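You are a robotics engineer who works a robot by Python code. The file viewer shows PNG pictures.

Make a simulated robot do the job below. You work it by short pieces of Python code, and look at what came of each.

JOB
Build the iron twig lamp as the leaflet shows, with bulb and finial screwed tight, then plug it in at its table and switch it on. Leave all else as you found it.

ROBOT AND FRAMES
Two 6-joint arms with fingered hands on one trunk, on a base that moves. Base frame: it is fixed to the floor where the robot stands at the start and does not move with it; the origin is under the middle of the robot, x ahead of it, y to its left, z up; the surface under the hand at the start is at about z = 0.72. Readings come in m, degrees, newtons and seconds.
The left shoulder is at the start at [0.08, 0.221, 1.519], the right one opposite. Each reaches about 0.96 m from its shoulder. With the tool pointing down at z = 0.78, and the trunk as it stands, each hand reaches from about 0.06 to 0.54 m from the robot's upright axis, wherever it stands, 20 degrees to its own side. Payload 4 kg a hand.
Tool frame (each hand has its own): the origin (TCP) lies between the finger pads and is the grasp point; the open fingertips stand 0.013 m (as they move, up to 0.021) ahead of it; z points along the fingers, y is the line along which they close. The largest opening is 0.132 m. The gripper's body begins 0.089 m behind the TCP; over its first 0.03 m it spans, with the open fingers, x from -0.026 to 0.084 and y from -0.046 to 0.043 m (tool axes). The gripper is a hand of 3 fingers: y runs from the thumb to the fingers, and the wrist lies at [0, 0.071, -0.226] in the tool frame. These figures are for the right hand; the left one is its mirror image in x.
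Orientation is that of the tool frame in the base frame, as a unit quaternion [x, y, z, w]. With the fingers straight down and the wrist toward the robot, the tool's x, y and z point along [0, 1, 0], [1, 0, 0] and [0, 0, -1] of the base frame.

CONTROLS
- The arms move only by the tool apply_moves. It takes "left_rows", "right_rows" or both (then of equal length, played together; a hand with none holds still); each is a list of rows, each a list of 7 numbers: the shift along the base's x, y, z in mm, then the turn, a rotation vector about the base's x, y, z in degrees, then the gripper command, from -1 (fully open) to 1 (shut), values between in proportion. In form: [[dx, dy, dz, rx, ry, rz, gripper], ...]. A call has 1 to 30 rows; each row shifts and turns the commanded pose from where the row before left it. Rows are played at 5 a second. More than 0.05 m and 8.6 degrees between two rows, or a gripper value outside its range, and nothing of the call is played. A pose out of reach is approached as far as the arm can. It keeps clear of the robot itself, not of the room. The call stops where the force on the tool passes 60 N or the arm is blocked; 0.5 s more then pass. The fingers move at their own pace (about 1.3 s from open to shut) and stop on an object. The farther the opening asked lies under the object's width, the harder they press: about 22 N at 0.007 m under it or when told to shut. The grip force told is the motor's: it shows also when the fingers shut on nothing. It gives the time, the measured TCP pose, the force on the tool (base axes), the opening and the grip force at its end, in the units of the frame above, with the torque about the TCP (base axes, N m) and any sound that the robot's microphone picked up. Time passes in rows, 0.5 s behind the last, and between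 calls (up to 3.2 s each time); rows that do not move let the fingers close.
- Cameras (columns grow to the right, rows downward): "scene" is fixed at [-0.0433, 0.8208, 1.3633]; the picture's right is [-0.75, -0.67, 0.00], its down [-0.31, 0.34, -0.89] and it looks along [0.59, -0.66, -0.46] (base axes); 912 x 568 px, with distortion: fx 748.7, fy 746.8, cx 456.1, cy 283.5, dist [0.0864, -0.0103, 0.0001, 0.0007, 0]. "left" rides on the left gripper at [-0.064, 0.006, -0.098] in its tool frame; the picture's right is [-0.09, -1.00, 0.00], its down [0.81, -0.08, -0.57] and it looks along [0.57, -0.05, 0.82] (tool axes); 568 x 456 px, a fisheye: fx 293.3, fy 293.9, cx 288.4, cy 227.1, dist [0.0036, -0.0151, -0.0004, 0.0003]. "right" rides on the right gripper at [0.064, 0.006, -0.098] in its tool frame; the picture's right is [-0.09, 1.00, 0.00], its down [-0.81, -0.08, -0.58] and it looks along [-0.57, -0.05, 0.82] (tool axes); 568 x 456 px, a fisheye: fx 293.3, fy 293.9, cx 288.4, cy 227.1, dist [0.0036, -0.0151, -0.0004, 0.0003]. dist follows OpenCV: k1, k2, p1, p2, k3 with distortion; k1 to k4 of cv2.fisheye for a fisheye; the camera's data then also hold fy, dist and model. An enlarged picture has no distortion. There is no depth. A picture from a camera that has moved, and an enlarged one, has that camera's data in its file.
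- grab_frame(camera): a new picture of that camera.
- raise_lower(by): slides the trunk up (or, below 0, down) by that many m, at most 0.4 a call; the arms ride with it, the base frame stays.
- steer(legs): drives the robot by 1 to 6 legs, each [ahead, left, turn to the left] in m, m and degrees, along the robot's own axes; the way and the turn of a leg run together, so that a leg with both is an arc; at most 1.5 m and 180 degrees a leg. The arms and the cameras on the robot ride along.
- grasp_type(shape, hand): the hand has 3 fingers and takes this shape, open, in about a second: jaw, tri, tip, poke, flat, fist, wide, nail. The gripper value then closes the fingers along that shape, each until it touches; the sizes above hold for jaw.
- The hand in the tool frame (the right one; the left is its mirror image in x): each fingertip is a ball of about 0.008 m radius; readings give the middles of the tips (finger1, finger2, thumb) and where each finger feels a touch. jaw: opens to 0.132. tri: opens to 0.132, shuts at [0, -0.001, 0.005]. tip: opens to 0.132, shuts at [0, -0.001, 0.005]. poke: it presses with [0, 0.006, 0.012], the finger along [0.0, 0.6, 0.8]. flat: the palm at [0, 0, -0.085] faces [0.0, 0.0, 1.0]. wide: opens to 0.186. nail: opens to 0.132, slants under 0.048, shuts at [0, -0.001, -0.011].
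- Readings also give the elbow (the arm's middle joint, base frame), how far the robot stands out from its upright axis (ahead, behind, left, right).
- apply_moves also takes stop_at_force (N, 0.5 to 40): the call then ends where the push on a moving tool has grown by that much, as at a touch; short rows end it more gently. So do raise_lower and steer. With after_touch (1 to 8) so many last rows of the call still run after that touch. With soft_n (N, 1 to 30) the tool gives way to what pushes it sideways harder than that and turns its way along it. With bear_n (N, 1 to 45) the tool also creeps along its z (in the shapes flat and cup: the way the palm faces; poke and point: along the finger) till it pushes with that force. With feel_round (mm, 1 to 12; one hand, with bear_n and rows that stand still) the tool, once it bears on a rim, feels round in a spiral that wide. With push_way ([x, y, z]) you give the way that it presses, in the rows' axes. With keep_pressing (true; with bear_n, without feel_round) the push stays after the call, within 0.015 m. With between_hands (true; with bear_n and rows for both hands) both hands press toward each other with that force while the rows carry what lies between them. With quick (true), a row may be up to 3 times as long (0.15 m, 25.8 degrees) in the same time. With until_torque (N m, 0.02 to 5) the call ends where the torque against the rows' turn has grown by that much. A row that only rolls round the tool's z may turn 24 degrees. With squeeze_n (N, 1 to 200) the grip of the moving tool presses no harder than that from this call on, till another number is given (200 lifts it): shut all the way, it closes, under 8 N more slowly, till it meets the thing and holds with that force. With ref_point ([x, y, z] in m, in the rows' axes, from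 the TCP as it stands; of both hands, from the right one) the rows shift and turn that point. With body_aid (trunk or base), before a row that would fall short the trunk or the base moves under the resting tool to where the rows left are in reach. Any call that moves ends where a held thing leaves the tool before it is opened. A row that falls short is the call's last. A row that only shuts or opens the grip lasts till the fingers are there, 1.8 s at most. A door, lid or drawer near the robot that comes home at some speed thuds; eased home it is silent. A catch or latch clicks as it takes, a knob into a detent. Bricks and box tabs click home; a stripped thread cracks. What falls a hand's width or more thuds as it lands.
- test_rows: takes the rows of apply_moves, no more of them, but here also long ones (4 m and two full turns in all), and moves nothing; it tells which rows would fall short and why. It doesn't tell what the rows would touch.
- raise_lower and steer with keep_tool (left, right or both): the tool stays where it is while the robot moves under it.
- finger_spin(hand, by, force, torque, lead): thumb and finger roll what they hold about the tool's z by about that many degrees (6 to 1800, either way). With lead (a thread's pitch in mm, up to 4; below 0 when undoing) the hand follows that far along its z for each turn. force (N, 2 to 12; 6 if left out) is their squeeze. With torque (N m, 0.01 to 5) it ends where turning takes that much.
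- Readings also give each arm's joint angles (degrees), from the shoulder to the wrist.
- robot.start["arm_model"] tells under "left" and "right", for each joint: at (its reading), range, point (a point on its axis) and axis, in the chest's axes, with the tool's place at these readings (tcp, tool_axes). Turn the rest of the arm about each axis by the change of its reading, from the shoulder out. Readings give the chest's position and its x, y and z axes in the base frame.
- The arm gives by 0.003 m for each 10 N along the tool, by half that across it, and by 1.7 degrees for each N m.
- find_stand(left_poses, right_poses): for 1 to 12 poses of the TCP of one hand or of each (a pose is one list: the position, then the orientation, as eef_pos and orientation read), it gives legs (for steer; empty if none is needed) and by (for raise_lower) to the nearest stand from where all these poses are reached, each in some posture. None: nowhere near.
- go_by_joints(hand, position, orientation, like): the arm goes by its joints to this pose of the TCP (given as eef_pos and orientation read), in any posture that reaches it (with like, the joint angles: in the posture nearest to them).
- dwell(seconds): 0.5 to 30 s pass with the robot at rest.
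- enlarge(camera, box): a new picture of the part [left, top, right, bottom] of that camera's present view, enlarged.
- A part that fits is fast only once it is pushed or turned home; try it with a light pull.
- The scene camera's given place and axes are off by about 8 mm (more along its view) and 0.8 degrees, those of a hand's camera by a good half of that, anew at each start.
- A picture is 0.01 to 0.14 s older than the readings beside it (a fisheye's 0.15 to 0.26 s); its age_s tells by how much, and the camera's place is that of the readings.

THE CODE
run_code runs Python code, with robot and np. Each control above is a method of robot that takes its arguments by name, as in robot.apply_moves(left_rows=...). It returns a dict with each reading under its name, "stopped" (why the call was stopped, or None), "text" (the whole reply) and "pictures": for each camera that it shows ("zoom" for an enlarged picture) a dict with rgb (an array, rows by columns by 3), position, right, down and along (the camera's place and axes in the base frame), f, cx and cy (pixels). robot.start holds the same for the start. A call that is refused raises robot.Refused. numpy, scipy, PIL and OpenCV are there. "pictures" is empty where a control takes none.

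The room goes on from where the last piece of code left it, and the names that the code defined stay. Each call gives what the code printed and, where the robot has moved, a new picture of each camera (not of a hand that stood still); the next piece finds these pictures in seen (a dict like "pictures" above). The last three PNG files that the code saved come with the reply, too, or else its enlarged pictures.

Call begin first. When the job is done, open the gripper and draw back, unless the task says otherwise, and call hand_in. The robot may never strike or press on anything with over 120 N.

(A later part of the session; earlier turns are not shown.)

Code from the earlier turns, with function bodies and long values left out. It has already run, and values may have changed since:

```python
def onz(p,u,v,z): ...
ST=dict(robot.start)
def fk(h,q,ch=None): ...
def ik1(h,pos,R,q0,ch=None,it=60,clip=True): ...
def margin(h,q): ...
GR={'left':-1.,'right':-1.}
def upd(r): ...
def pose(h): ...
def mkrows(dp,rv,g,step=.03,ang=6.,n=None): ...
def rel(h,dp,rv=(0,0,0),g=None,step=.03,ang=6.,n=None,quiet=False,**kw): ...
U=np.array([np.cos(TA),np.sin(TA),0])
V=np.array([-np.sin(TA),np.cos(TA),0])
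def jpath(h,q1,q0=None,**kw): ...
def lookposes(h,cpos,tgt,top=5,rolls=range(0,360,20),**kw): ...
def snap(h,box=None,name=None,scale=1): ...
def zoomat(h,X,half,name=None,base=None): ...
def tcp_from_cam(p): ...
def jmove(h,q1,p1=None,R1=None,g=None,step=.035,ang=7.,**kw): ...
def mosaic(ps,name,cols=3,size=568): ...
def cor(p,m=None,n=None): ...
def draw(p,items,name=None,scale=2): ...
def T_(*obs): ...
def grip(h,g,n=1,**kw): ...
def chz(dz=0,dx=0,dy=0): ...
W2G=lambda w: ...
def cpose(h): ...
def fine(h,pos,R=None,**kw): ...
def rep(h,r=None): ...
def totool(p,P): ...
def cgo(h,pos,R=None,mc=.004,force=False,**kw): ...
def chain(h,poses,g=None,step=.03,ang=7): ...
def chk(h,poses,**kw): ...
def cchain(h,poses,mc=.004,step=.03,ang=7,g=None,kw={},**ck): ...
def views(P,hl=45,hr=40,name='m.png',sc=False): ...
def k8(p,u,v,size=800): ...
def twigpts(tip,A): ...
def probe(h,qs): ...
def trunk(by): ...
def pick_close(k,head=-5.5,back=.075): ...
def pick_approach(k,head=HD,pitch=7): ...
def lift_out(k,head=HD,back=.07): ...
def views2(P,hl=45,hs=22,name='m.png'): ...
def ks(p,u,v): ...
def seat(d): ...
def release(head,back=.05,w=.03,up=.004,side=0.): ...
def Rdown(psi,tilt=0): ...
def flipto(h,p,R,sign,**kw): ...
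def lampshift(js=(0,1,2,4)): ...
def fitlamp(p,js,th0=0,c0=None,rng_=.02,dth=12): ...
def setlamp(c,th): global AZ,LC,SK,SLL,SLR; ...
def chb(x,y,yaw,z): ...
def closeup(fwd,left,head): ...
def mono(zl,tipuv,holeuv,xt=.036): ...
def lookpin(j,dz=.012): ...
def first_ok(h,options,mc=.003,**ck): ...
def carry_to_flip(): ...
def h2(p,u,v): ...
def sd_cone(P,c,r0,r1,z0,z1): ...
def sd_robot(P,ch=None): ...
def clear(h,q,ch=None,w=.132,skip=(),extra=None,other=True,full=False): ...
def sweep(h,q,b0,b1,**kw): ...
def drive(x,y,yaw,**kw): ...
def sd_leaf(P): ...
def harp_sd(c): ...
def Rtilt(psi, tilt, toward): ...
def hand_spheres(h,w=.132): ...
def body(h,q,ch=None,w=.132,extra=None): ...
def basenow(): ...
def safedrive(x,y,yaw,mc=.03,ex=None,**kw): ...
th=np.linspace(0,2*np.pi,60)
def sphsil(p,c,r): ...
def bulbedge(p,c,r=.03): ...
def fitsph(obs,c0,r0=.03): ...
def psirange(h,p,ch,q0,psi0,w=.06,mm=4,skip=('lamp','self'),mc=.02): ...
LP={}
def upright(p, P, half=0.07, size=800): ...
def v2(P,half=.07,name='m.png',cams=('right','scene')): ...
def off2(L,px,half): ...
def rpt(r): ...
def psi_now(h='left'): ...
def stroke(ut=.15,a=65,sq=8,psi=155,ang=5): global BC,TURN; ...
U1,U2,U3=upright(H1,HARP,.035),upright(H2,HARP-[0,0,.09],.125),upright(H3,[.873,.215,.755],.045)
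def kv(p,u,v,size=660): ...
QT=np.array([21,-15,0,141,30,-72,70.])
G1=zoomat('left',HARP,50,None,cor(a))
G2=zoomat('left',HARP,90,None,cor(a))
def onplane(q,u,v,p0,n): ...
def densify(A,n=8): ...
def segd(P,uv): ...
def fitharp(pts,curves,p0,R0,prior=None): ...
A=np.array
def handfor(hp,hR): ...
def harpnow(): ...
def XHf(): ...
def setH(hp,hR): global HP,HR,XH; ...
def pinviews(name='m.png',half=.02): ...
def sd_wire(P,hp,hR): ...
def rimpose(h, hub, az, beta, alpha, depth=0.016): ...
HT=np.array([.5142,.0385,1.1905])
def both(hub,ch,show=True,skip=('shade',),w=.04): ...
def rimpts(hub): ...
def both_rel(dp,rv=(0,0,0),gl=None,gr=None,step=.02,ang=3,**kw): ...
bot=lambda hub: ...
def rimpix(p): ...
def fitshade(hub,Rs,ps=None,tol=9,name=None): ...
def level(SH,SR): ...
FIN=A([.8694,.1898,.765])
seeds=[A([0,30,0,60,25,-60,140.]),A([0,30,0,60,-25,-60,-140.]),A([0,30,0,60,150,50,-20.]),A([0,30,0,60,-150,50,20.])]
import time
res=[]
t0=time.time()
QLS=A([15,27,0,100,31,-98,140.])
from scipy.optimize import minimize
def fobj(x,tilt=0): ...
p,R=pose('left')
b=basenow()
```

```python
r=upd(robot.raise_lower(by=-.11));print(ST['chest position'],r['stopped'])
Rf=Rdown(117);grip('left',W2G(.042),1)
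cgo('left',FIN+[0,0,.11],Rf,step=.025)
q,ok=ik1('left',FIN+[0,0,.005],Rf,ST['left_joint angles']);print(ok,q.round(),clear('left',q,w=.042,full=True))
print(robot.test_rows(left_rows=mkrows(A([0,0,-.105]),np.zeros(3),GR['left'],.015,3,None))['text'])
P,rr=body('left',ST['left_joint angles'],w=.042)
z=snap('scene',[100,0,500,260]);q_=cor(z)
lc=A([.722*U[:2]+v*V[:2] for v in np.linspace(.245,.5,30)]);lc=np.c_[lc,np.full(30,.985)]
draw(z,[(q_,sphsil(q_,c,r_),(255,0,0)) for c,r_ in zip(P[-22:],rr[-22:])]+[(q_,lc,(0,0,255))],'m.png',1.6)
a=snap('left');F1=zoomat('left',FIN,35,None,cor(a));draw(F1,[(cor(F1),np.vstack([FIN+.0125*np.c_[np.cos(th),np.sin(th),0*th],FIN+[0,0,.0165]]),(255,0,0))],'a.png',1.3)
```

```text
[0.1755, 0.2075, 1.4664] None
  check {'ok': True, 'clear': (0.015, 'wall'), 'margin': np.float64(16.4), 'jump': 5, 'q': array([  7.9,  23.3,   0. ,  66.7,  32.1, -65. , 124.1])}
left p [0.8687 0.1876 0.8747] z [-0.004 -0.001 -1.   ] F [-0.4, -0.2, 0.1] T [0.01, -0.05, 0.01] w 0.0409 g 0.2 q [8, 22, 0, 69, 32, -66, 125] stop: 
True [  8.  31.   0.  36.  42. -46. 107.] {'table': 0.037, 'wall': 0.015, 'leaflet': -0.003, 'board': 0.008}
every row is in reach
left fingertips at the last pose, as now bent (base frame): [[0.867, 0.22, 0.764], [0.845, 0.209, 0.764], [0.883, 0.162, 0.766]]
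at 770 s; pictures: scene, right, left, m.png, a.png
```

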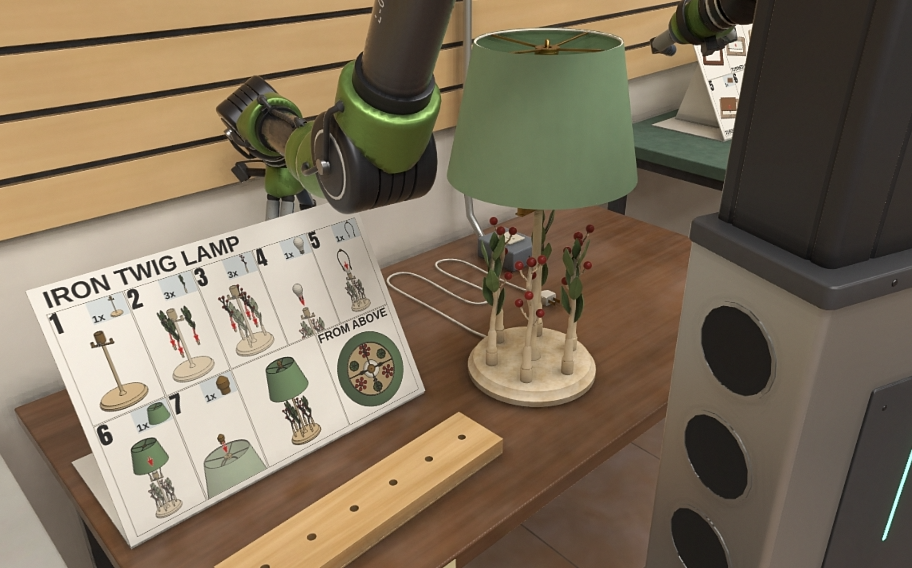

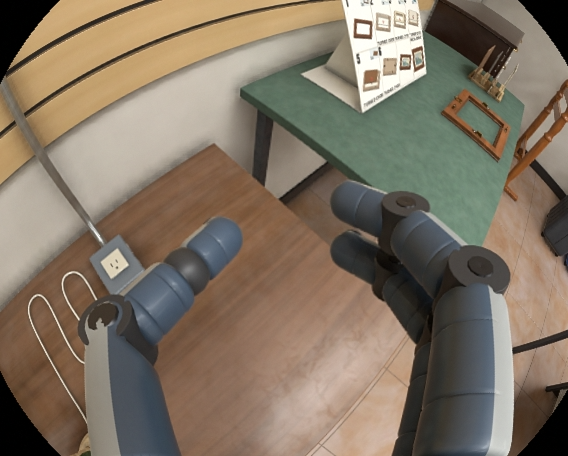

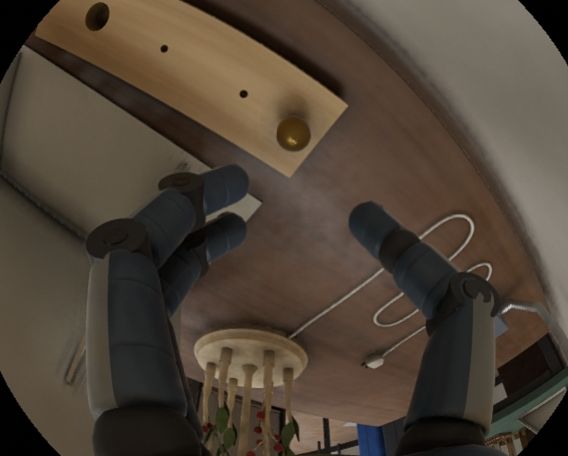

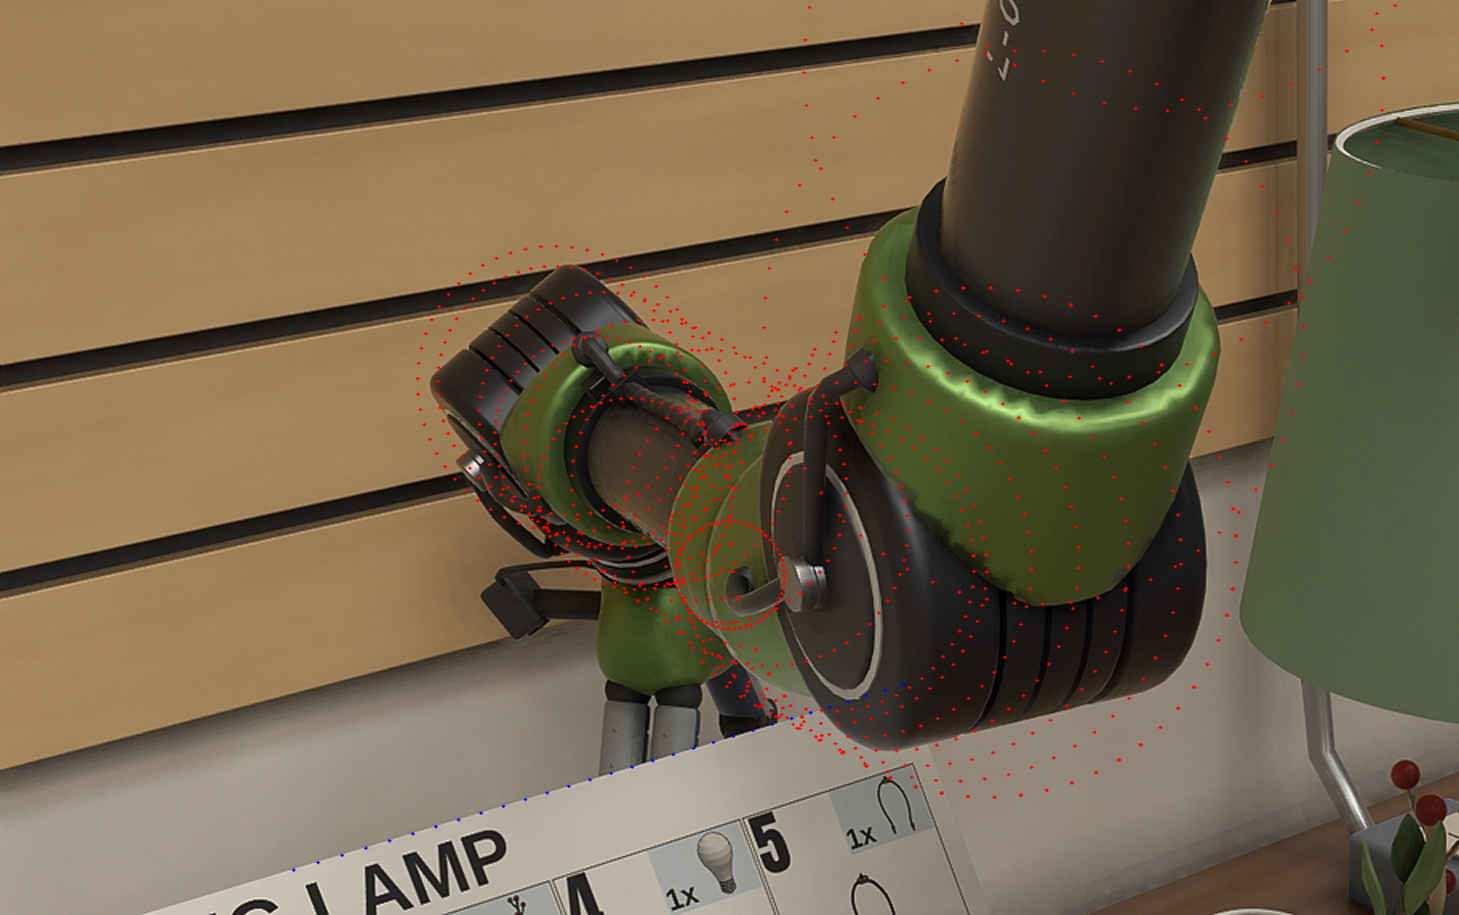

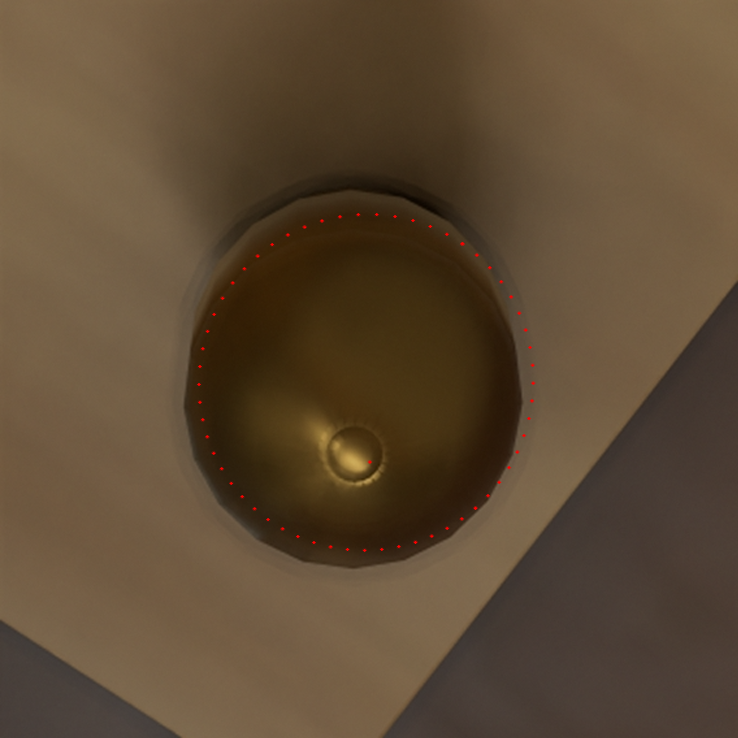

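```python
tip,e=T_(kv(F1,354,455,738),kv(U3,460,222),kv(G1,706,582,852),kv(G2,604,354,852));print(tip,e)
print(onz(cor(F1),*kv(F1,353,390,738)[1:],.765))
for dz in(.015,.02,.025):
    q,ok=ik1('left',FIN+[0,0,.005],Rf,ST['left_joint angles'],chz(dz));print(dz,ok,q.round(),clear('left',q,ch=chz(dz),w=.042,full=True))
r=upd(robot.raise_lower(by=.018,keep_tool='left'));print(ST['chest position'])
print(robot.test_rows(left_rows=mkrows(A([0,0,-.105]),np.zeros(3),GR['left'],.015,3,None))['text'])
fine('left',np.r_[tip[:2],.81],Rf,step=.012,stop_at_force=4);print(ST['chest position'])
a=snap('left');F2=zoomat('left',FIN,50,None,cor(a));FIN=np.r_[tip[:2],.765];draw(F2,[(cor(F2),np.vstack([FIN+.0125*np.c_[np.cos(th),np.sin(th),0*th],FIN+[0,0,.0165]]),(255,0,0))],'a.png',1.3)
```

```text
[0.8694 0.1902 0.7816] [0.8, 0.3, 0.1, 0.5]
[0.8687 0.1905 0.765 ]
0.015 True [  8.  35.   0.  26.  46. -42. 101.] {'table': 0.037, 'wall': 0.015, 'leaflet': 0.006, 'board': 0.008}
0.02 True [  8.  37.   0.  20.  49. -40.  97.] {'table': 0.037, 'wall': 0.015, 'leaflet': 0.01, 'board': 0.008}
0.025 False [  8.  41.   0.  12.  54. -37.  91.] {'table': 0.037, 'wall': 0.017, 'leaflet': 0.013, 'board': 0.008}
[0.175, 0.2073, 1.4824]
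every row is in reach
left fingertips at the last pose, as now bent (base frame): [[0.866, 0.22, 0.764], [0.845, 0.209, 0.764], [0.882, 0.162, 0.766]]
left p [0.8693 0.1921 0.8106] z [ 0.001  0.004 -1.   ] F [-0.2, -0.1, -0.6] T [0.01, 0.0, 0.01] w 0.0409 g 0.0 q [8, 26, 0, 49, 37, -53, 114] stop: 
[0.1754, 0.207, 1.4824]
at 774 s; pictures: scene, right, left, a.png
```

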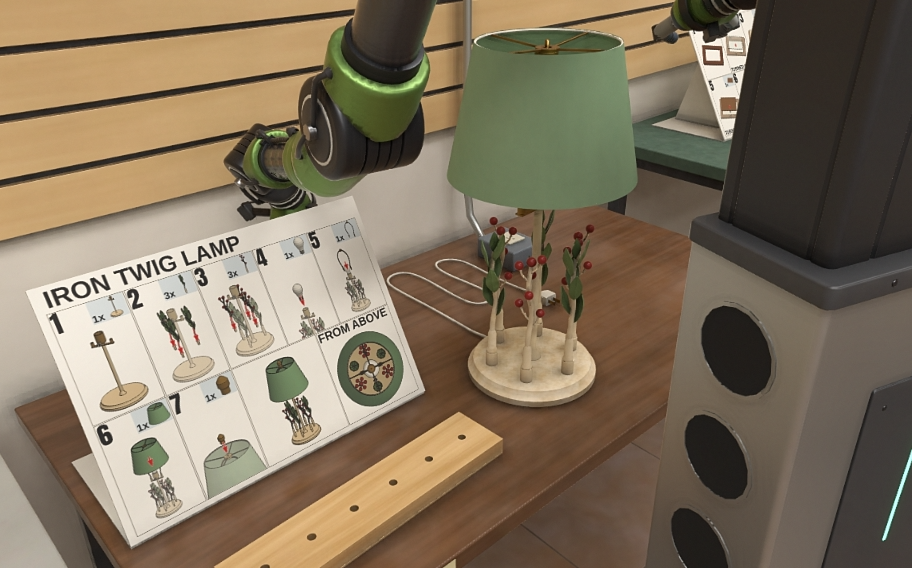

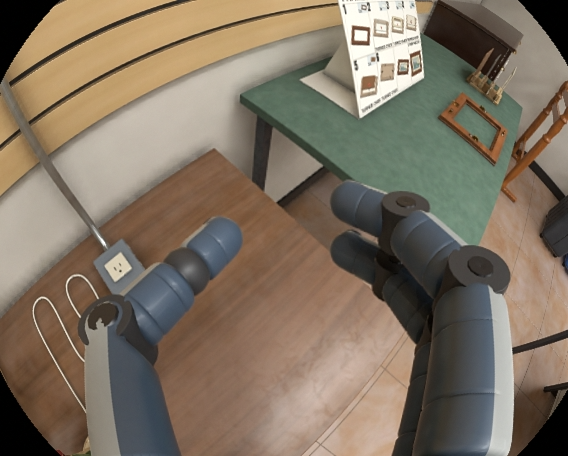

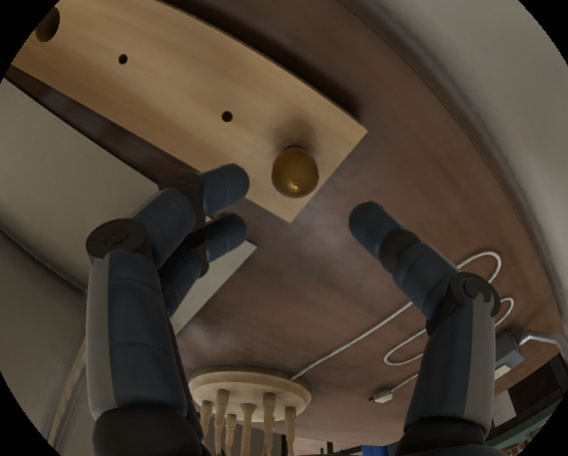

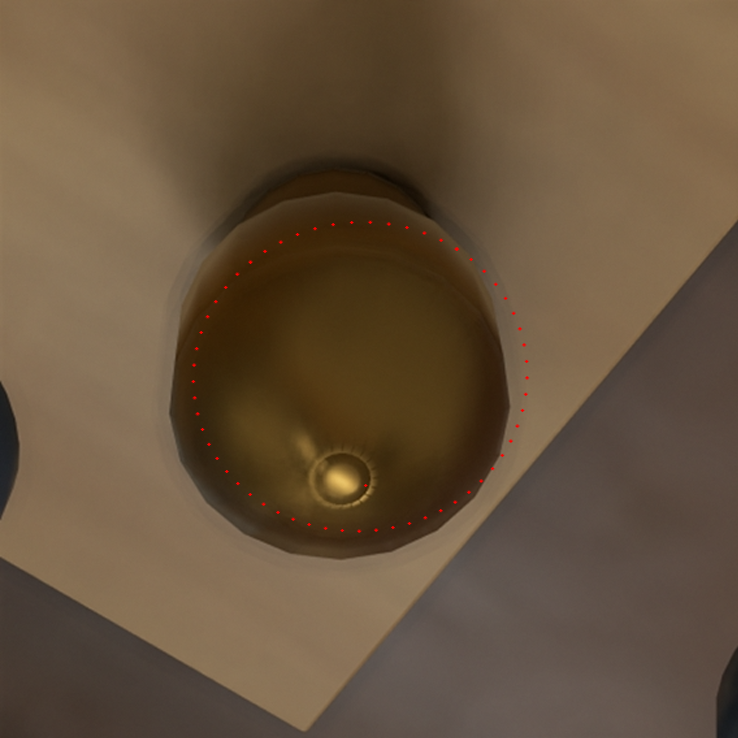

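```python
tp=FIN+[0,0,.0055]-Rf[:,1]*.0008
fine('left',tp+[0,0,.012],Rf,step=.008,stop_at_force=3);print(ST['chest position'])
fine('left',tp,Rf,step=.004,stop_at_force=3);print(ST['chest position'])
a=snap('left');F3=zoomat('left',FIN,60,None,cor(a))
def finmodel(c,R=np.eye(3)):return np.vstack([np.c_[r_*np.cos(th[::2]),r_*np.sin(th[::2]),0*th[::2]+z_] for r_,z_ in[(.0127,.0045),(.0093,-.023)]]+[[0,0,.0165]])@R.T+c
draw(F3,[(cor(F3),finmodel(FIN),(255,0,0))],'a.png',1.4);print(totool(F3,FIN))
z=snap('scene',[200,100,400,260],'m.png')
```

```text
left p [0.8707 0.1895 0.781 ] z [ 0.005 -0.003 -1.   ] F [0.0, -0.5, 0.4] T [-0.03, -0.01, -0.01] w 0.0409 g 0.1 q [8, 30, 0, 37, 42, -46, 107] stop: 
[0.1754, 0.2071, 1.4824]
left p [0.8695 0.1892 0.7705] z [ 0.006 -0.001 -1.   ] F [0.0, -0.7, -0.6] T [-0.02, 0.03, 0.0] w 0.0409 g 0.1 q [8, 32, 0, 30, 45, -43, 102] stop: 
[0.1765, 0.2065, 1.484]
[0.0005 0.0016 0.0056]
at 777 s; pictures: scene, left, a.png, m.png
```

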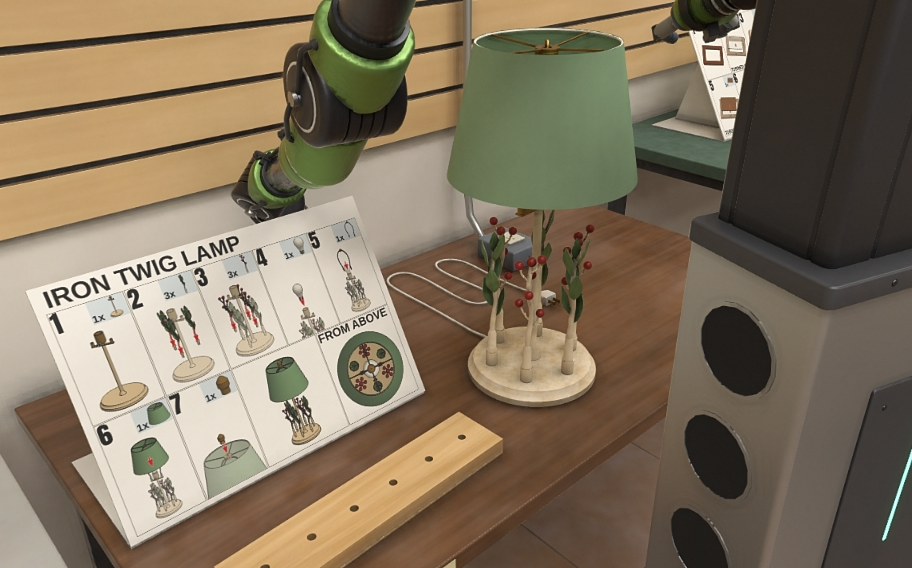

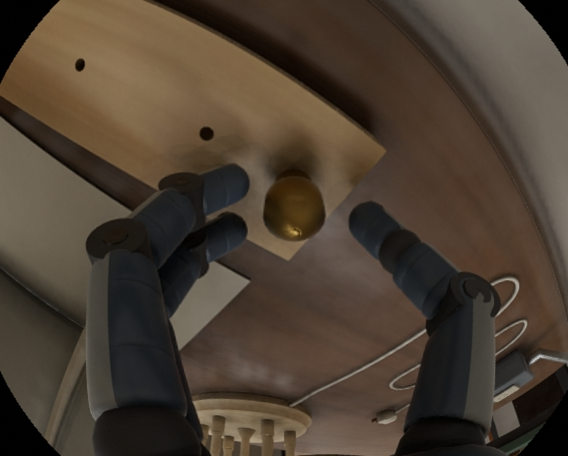

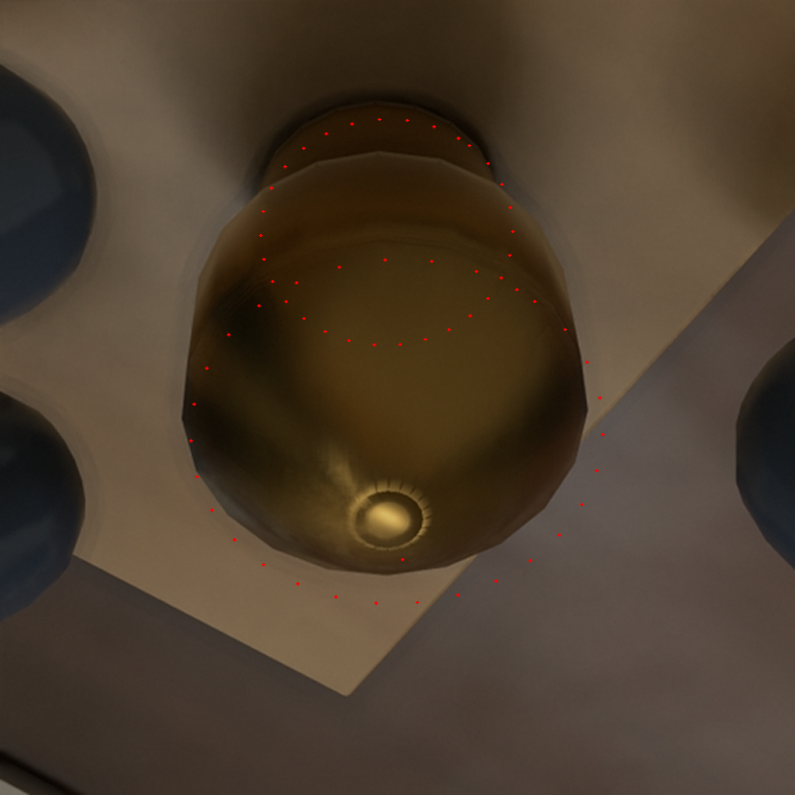

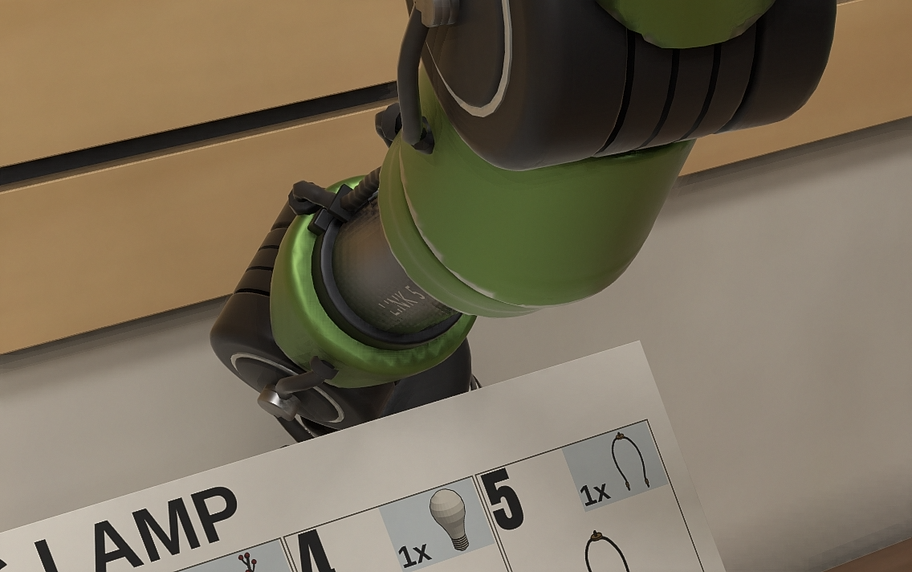

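```python
rel('left',-.0013*Rf[:,0]+.0005*Rf[:,1],step=.002)
grip('left',1,2,squeeze_n=6);rep('left');print(ST['left_fingertips'])
a=snap('left');F4=zoomat('left',FIN,60,None,cor(a))
t_,R_=tcp_from_cam(F4);draw(F4,[(cor(F4),finmodel(t_+R_@[0,.0019,.0055]),(255,0,0))],'a.png',1.4)
```

```text
left p [0.8693 0.1909 0.7704] z [ 0.006 -0.001 -1.   ] F [-0.2, 0.0, -0.5] T [-0.03, 0.01, 0.02] w 0.0409 g 0.1 q [8, 32, 0, 30, 45, -43, 102] stop: 
left p [0.8697 0.1894 0.7694] z [ 0.006 -0.001 -1.   ] F [0.2, -1.0, -0.1] T [0.0, 0.02, -0.02] w 0.0166 g 6.3 q [8, 33, 0, 30, 45, -43, 102] stop: 
    > left_touch: [[-0.0074, 0.0106, 0.0062], [0.0082, 0.0104, 0.0059], [0.0006, -0.0112, 0.004]]
[[-0.0127, 0.0153, 0.0062], [0.0125, 0.0151, 0.0047], [0.0006, -0.0176, 0.004]]
at 780 s; pictures: scene, left, a.png
```

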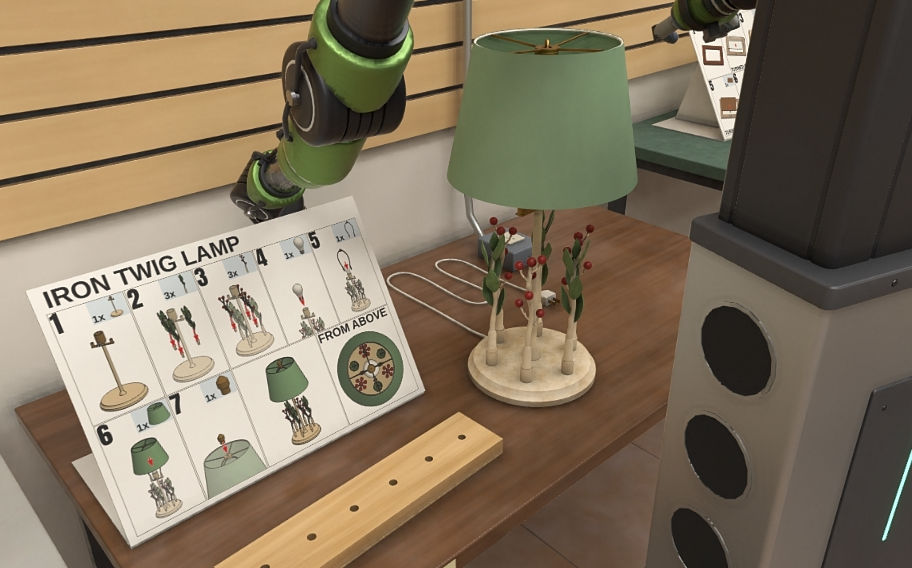

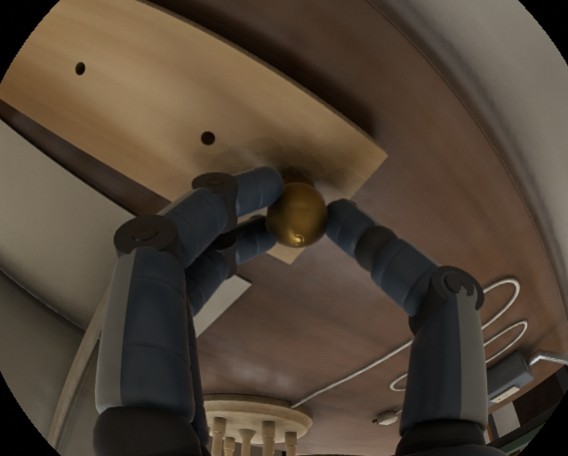

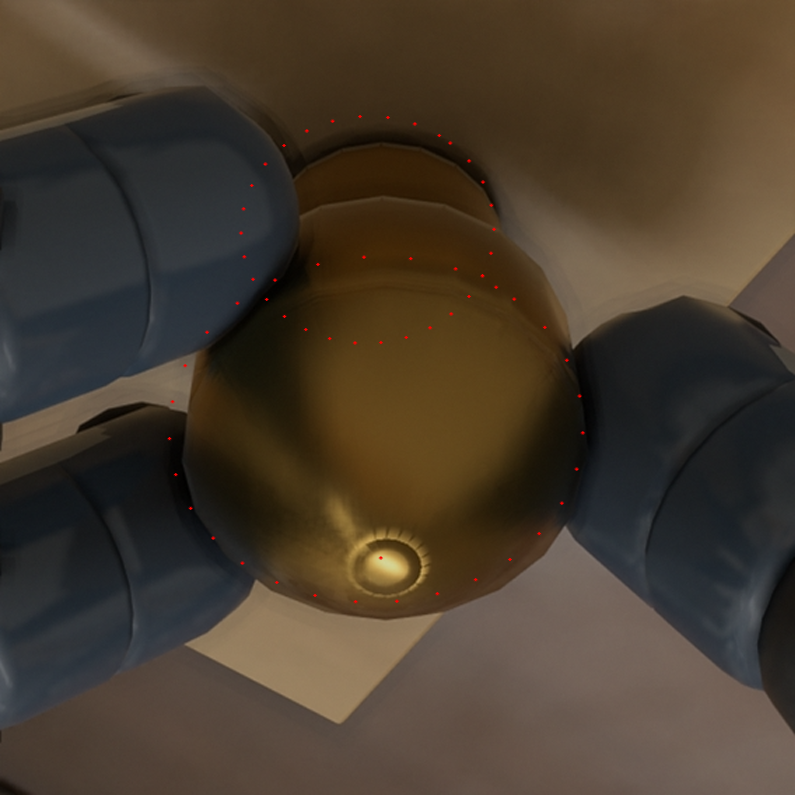

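```python
rel('left',[0,0,.012],step=.003,stop_at_force=3)
def fchk(name=None):
    a=snap('left');F=zoomat('left',pose('left')[0]-[0,0,.0055],60,None,cor(a));t_,R_=tcp_from_cam(F);return draw(F,[(cor(F),finmodel(t_+R_@[.0011,.0013,.0055]),(255,0,0))],name,1.4)
i1=fchk();upd(robot.dwell(seconds=2.5));i2=fchk();mosaic([i1,i2],'m.png',2,750);rep('left')
```

```text
left p [0.8695 0.1903 0.7801] z [ 0.006  0.001 -1.   ] F [0.1, -0.4, -0.7] T [-0.02, 0.01, 0.03] w 0.0166 g 5.9 q [8, 30, 0, 37, 42, -46, 106] stop: 
    > left_touch: [[-0.0078, 0.0104, 0.0067], [0.0075, 0.0097, 0.0052], [-0.001, -0.0115, 0.004]]
left p [0.8688 0.1906 0.7826] z [ 0.006  0.001 -1.   ] F [0.1, -0.5, -0.6] T [0.01, -0.01, 0.0] w 0.0166 g 6.4 q [8, 30, 0, 37, 42, -46, 106] stop: 
    > left_touch: [[-0.0088, 0.0108, 0.0058], [0.0085, 0.0102, 0.005], [-0.0003, -0.0114, 0.0041]]
at 783 s; pictures: scene, left, m.png
```

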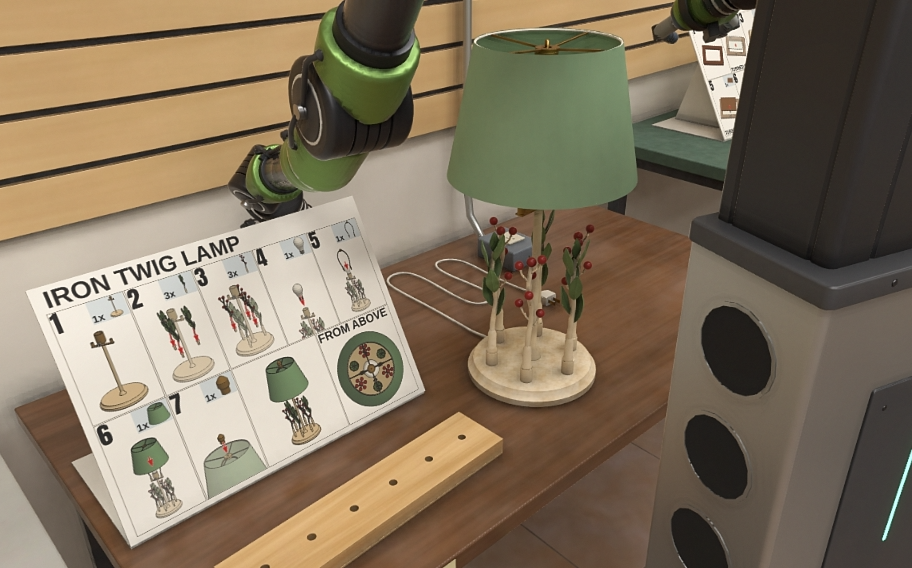

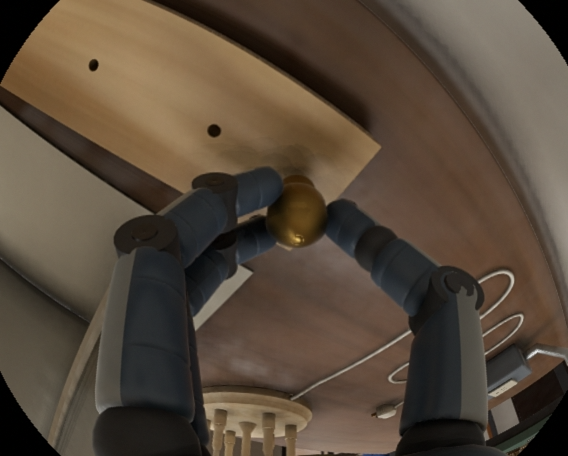

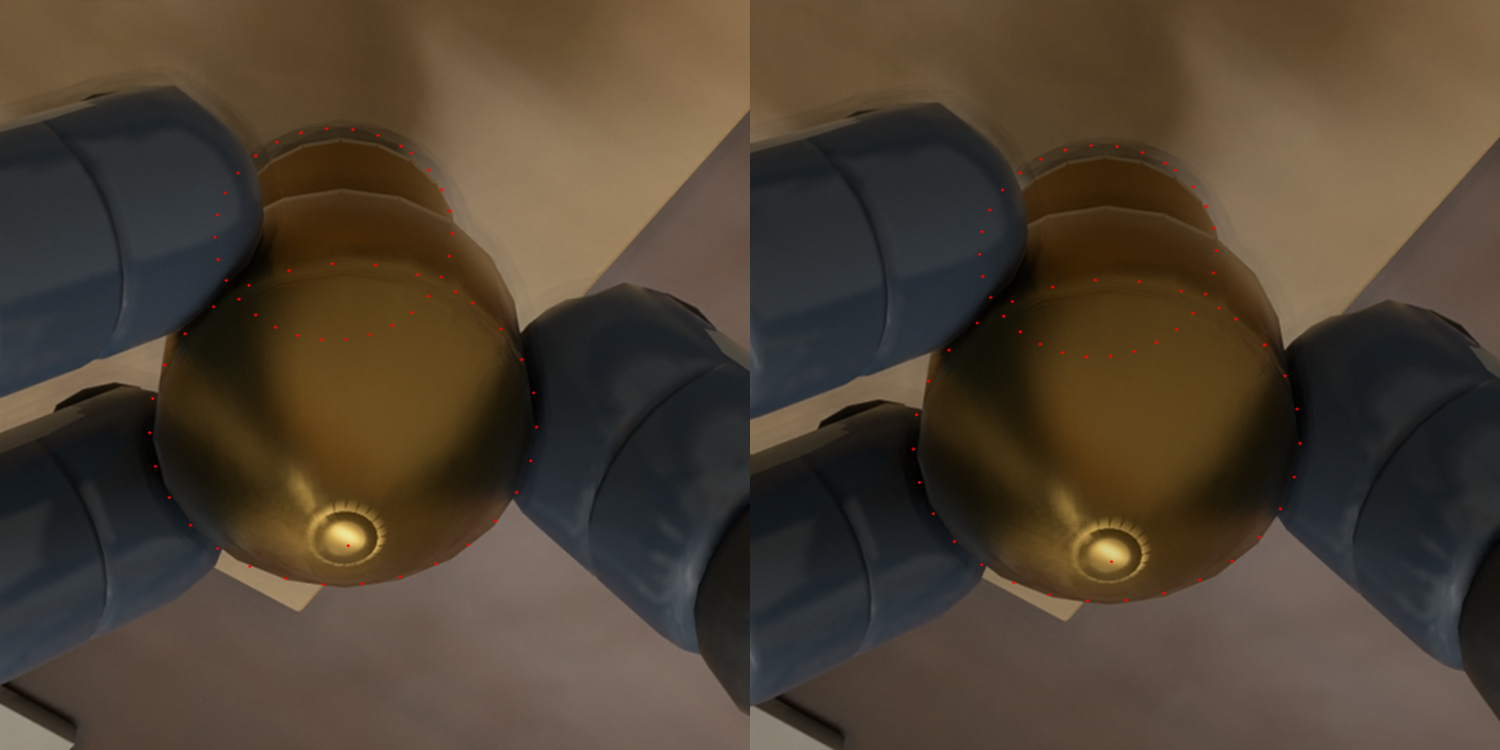

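```python
XF=A([[0,0,.005,.013],[0,0,.02,.01]])
rel('left',[0,0,.06],step=.012)
cgo('left',[.85,.21,1.0],Rf,step=.025,extra=XF)
cgo('left',[.83,.27,1.10],Rf,step=.025,extra=XF)
r=upd(robot.raise_lower(by=.095));print(ST['chest position'],r['stopped'],ST['trunk travel left (down, up)'])
safedrive(-.06,.21,-22,ex={'left':XF});b=basenow();safedrive(b[0],b[1],0,ex={'left':XF})
p,R=pose('left');cgo('left',[p[0],p[1],1.275],Rdown(140),step=.025,extra=XF)
fchk('a.png');
```

```text
left p [0.868  0.1905 0.8411] z [ 0.006  0.001 -1.   ] F [0.1, 0.0, -0.4] T [-0.05, -0.01, -0.03] w 0.0172 g 6.4 q [8, 24, 0, 58, 35, -58, 118] stop: 
    > left_touch: [[-0.0078, 0.0106, 0.0046], [0.0079, 0.0103, 0.0056], [-0.0005, -0.0119, 0.0043]]
  check {'ok': True, 'clear': (0.019, 'wall'), 'margin': np.float64(32.4), 'jump': 4, 'q': array([  9.6,  20.4,   0. ,  89.2,  29.9, -82.6, 133. ])}
left p [0.8497 0.2093 0.9992] z [-0.004  0.001 -1.   ] F [-0.4, 0.8, -0.2] T [-0.02, 0.01, 0.02] w 0.0172 g 6.2 q [10, 20, 0, 90, 30, -83, 133] stop: 
    > left_touch: [[-0.0082, 0.0102, 0.0049], [0.0077, 0.0097, 0.0051], [0.0, -0.0118, 0.0037]]
  check {'ok': True, 'clear': (0.039, 'wall'), 'margin': np.float64(14.7), 'jump': 2, 'q': array([  16.2,   21.9,    0. ,  104.8,   33.2, -100.3,  137. ])}
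left p [0.8329 0.269  1.0993] z [ 0.    -0.002 -1.   ] F [0.2, 0.2, -1.0] T [-0.01, 0.02, 0.0] w 0.0172 g 5.8 q [16, 22, 0, 105, 34, -101, 137] stop: 
    > left_touch: [[-0.009, 0.0109, 0.005], [0.0079, 0.0101, 0.0052], [-0.0005, -0.0123, 0.0043]]
[0.1759, 0.2073, 1.5786] None [-0.831, 0.009]
left (0.07, 'wall')
right (0.17, 'shade')
drive None [-0.0558, 0.208, -22.0] [-0.0499, 0.2095, 1.5783]
left (0.12, 'shade')
right (0.078, 'shade')
drive None [-0.0572, 0.2113, -0.1] [-0.0525, 0.21, 1.5783]
  check {'ok': True, 'clear': (0.297, 'leaflet'), 'margin': np.float64(5.8), 'jump': 1, 'q': array([  16. ,   29.4,    0. ,  108.7,   34.2, -109.2,  144.3])}
left p [0.533  0.5135 1.2776] z [-0.    -0.004 -1.   ] F [0.0, 0.7, -0.6] T [-0.02, 0.03, 0.0] w 0.0167 g 5.8 q [16, 29, 0, 110, 35, -110, 145] stop: 
    > left_touch: [[-0.0083, 0.0109, 0.0051], [0.0085, 0.0103, 0.0054], [0.0001, -0.0118, 0.0044]]
at 796 s; pictures: scene, right, left, a.png
```

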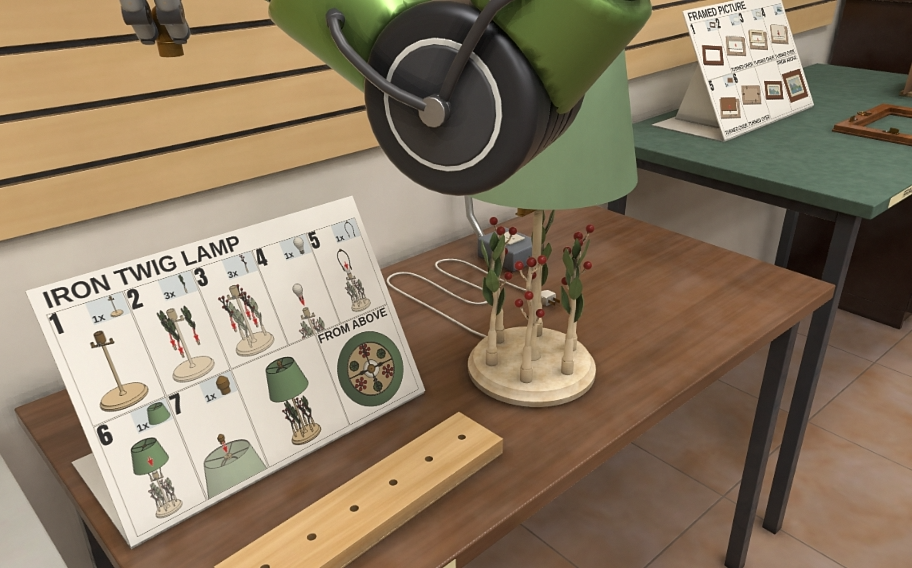

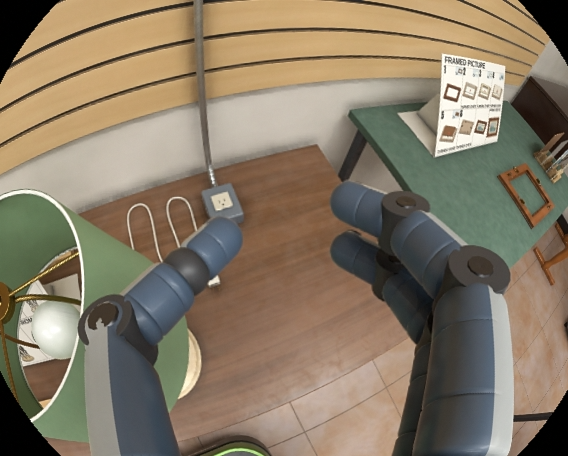

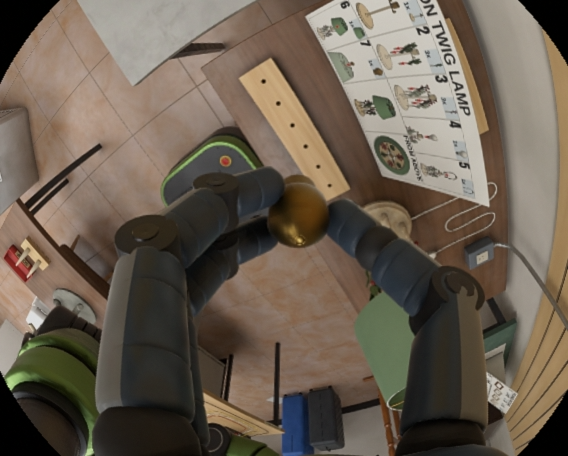

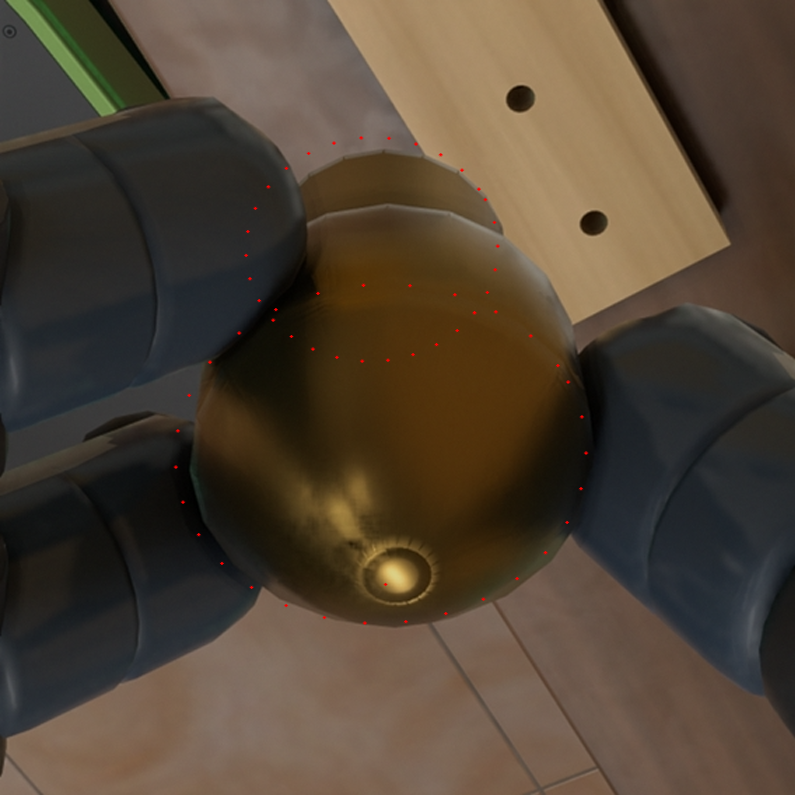

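```python
safedrive(-.14,-.12,0,ex={'left':XF})
Rf=Rdown(145)
cgo('left',np.r_[HT[:2],1.26],Rf,step=.025,extra=XF)
for cp in[(.38,-.16,1.27),(.36,-.14,1.29),(.40,-.19,1.28)]:
    print(cp);LP[cp]=lookposes('right',cp,HT+[0,0,.02],top=4,rolls=range(-40,200,20))
```

```text
left (0.085, 'shade')
right (0.078, 'shade')
drive None [-0.1356, -0.1298, 0.3] [-0.1333, -0.1235, 1.5779]
  check {'ok': True, 'clear': (0.025, 'harp'), 'margin': np.float64(6.5), 'jump': 2, 'q': array([ -2.3,  33.2,   0. ,  98.8,  20.5, -96.5, 155.9])}
left p [0.5131 0.0362 1.2624] z [ 0.002  0.005 -1.   ] F [1.0, -0.9, -0.1] T [-0.01, -0.04, 0.03] w 0.0167 g 6.2 q [-2, 33, 0, 100, 21, -97, 156] stop: 
    > left_touch: [[-0.0071, 0.0098, 0.0048], [0.0085, 0.0099, 0.005], [-0.0001, -0.0111, 0.0042]]
(0.38, -0.16, 1.27)
20 [ 0.443 -0.064  1.245] [-13.   5.   0.  82. 116. -77. -11.] (0.045, 'shade') 38 86 (0.045, 'shade')
100 [ 0.446 -0.067  1.243] [-35.  -5.   0. 108.  47.  15. 124.] (0.03, 'shade') 39 86 (0.03, 'shade')
0 [ 0.442 -0.064  1.244] [ -9.  10.   0.  78. 103. -88. -20.] (0.053, 'shade') 27 89 (0.045, 'shade')
120 [ 0.447 -0.067  1.242] [-36.  -3.   0. 114. 111.  24.  73.] (0.034, 'shade') 33 96 (0.034, 'shade')
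(0.36, -0.14, 1.29)
20 [ 0.433 -0.054  1.255] [-17.  -1.   0.  93. 111. -63.  -6.] (0.049, 'shade') 52 81 (0.049, 'shade')
0 [ 0.432 -0.054  1.255] [-12.   4.   0.  90.  99. -77. -12.] (0.059, 'shade') 38 82 (0.048, 'shade')
-20 [ 0.431 -0.054  1.254] [ -8.   9.   0.  89.  86. -89. -20.] (0.049, 'shade') 26 89 (0.043, 'shade')
80 [ 0.435 -0.057  1.255] [-37.  -6.   0. 107.  19.  17. 132.] (0.037, 'shade') 40 89 (0.037, 'shade')
(0.4, -0.19, 1.28)
20 [ 0.45  -0.088  1.252] [ -7.   9.   0.  80. 113. -88.  -3.] (0.061, 'shade') 27 83 (0.061, 'shade')
0 [ 0.449 -0.087  1.252] [  -4.   15.    0.   73.  102. -100.  -16.] (0.068, 'shade') 15 86 (0.059, 'shade')
40 [ 0.451 -0.088  1.252] [-11.   2.   0.  87. 123. -72.   8.] (0.058, 'shade') 41 93 (0.058, 'shade')
-20 [ 0.448 -0.087  1.251] [  -3.   21.    0.   70.   89. -108.  -30.] (0.061, 'shade') 7 100 (0.058, 'shade')
at 802 s; pictures: scene, right, left
```

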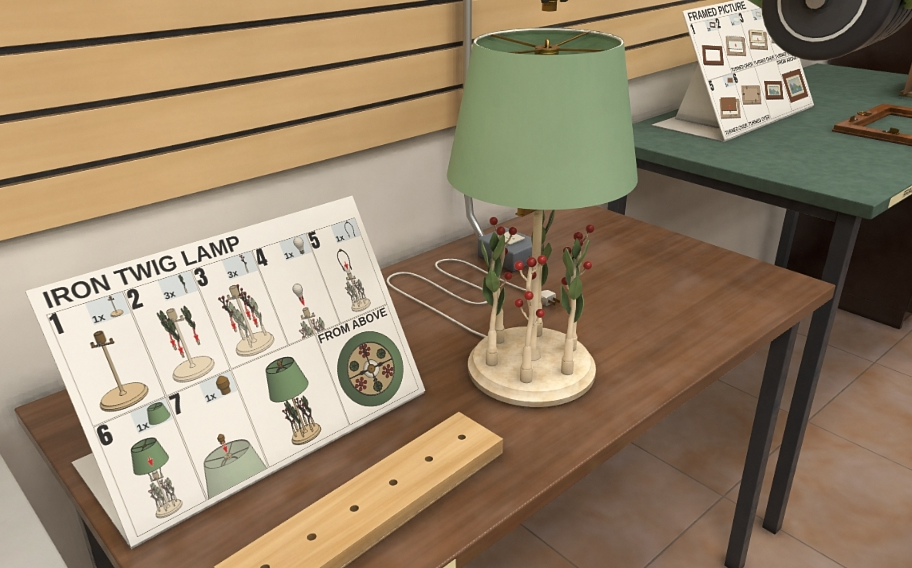

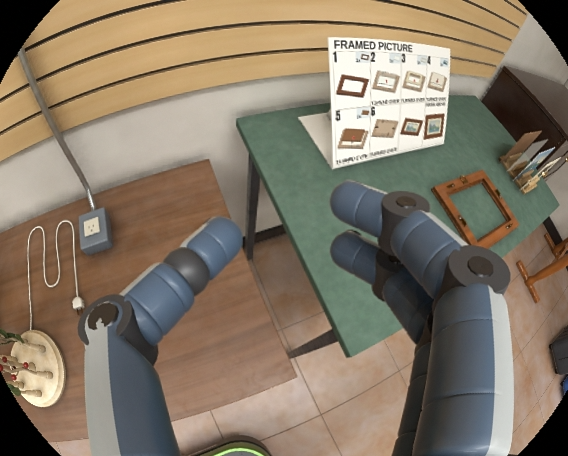

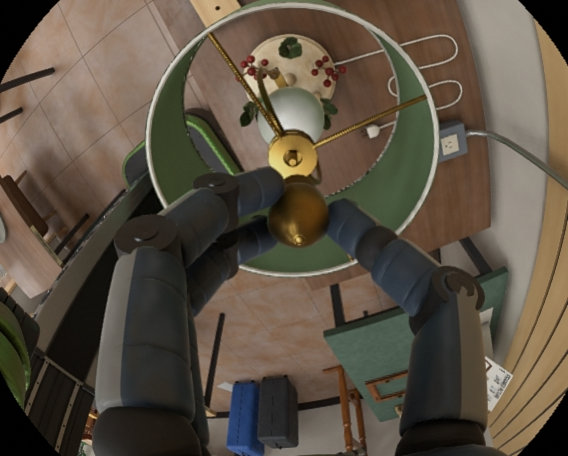

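```python
o=LP[(.40,-.19,1.28)][0];grip('right',W2G(.09),1);jmove('right',o['q'],o['p'],o['R'])
fine('left',np.r_[HT[:2]-Rf[:2,1]*.001-Rf[:2,0]*.001,1.2375],Rf,step=.006)
E1,E2=v2(HT+[0,0,.022],.03)
```

```text
right p [ 0.4506 -0.0891  1.25  ] z [0.594 0.744 0.306] F [0.5, 0.2, -0.3] T [-0.01, 0.0, -0.03] w 0.091 g 0.1 q [-7, 8, 0, 81, 113, -88, -3] stop: 
left p [0.5148 0.0397 1.2366] z [-0.003  0.001 -1.   ] F [0.1, 0.8, -0.9] T [0.04, 0.03, 0.0] w 0.0151 g 6.1 q [-2, 31, 0, 99, 21, -94, 155] stop: 
    > left_touch: [[-0.0078, 0.0107, 0.0043], [0.0082, 0.0101, 0.0059], [-0.0001, -0.0116, 0.004]]
at 808 s; pictures: scene, right, left, m.png
```

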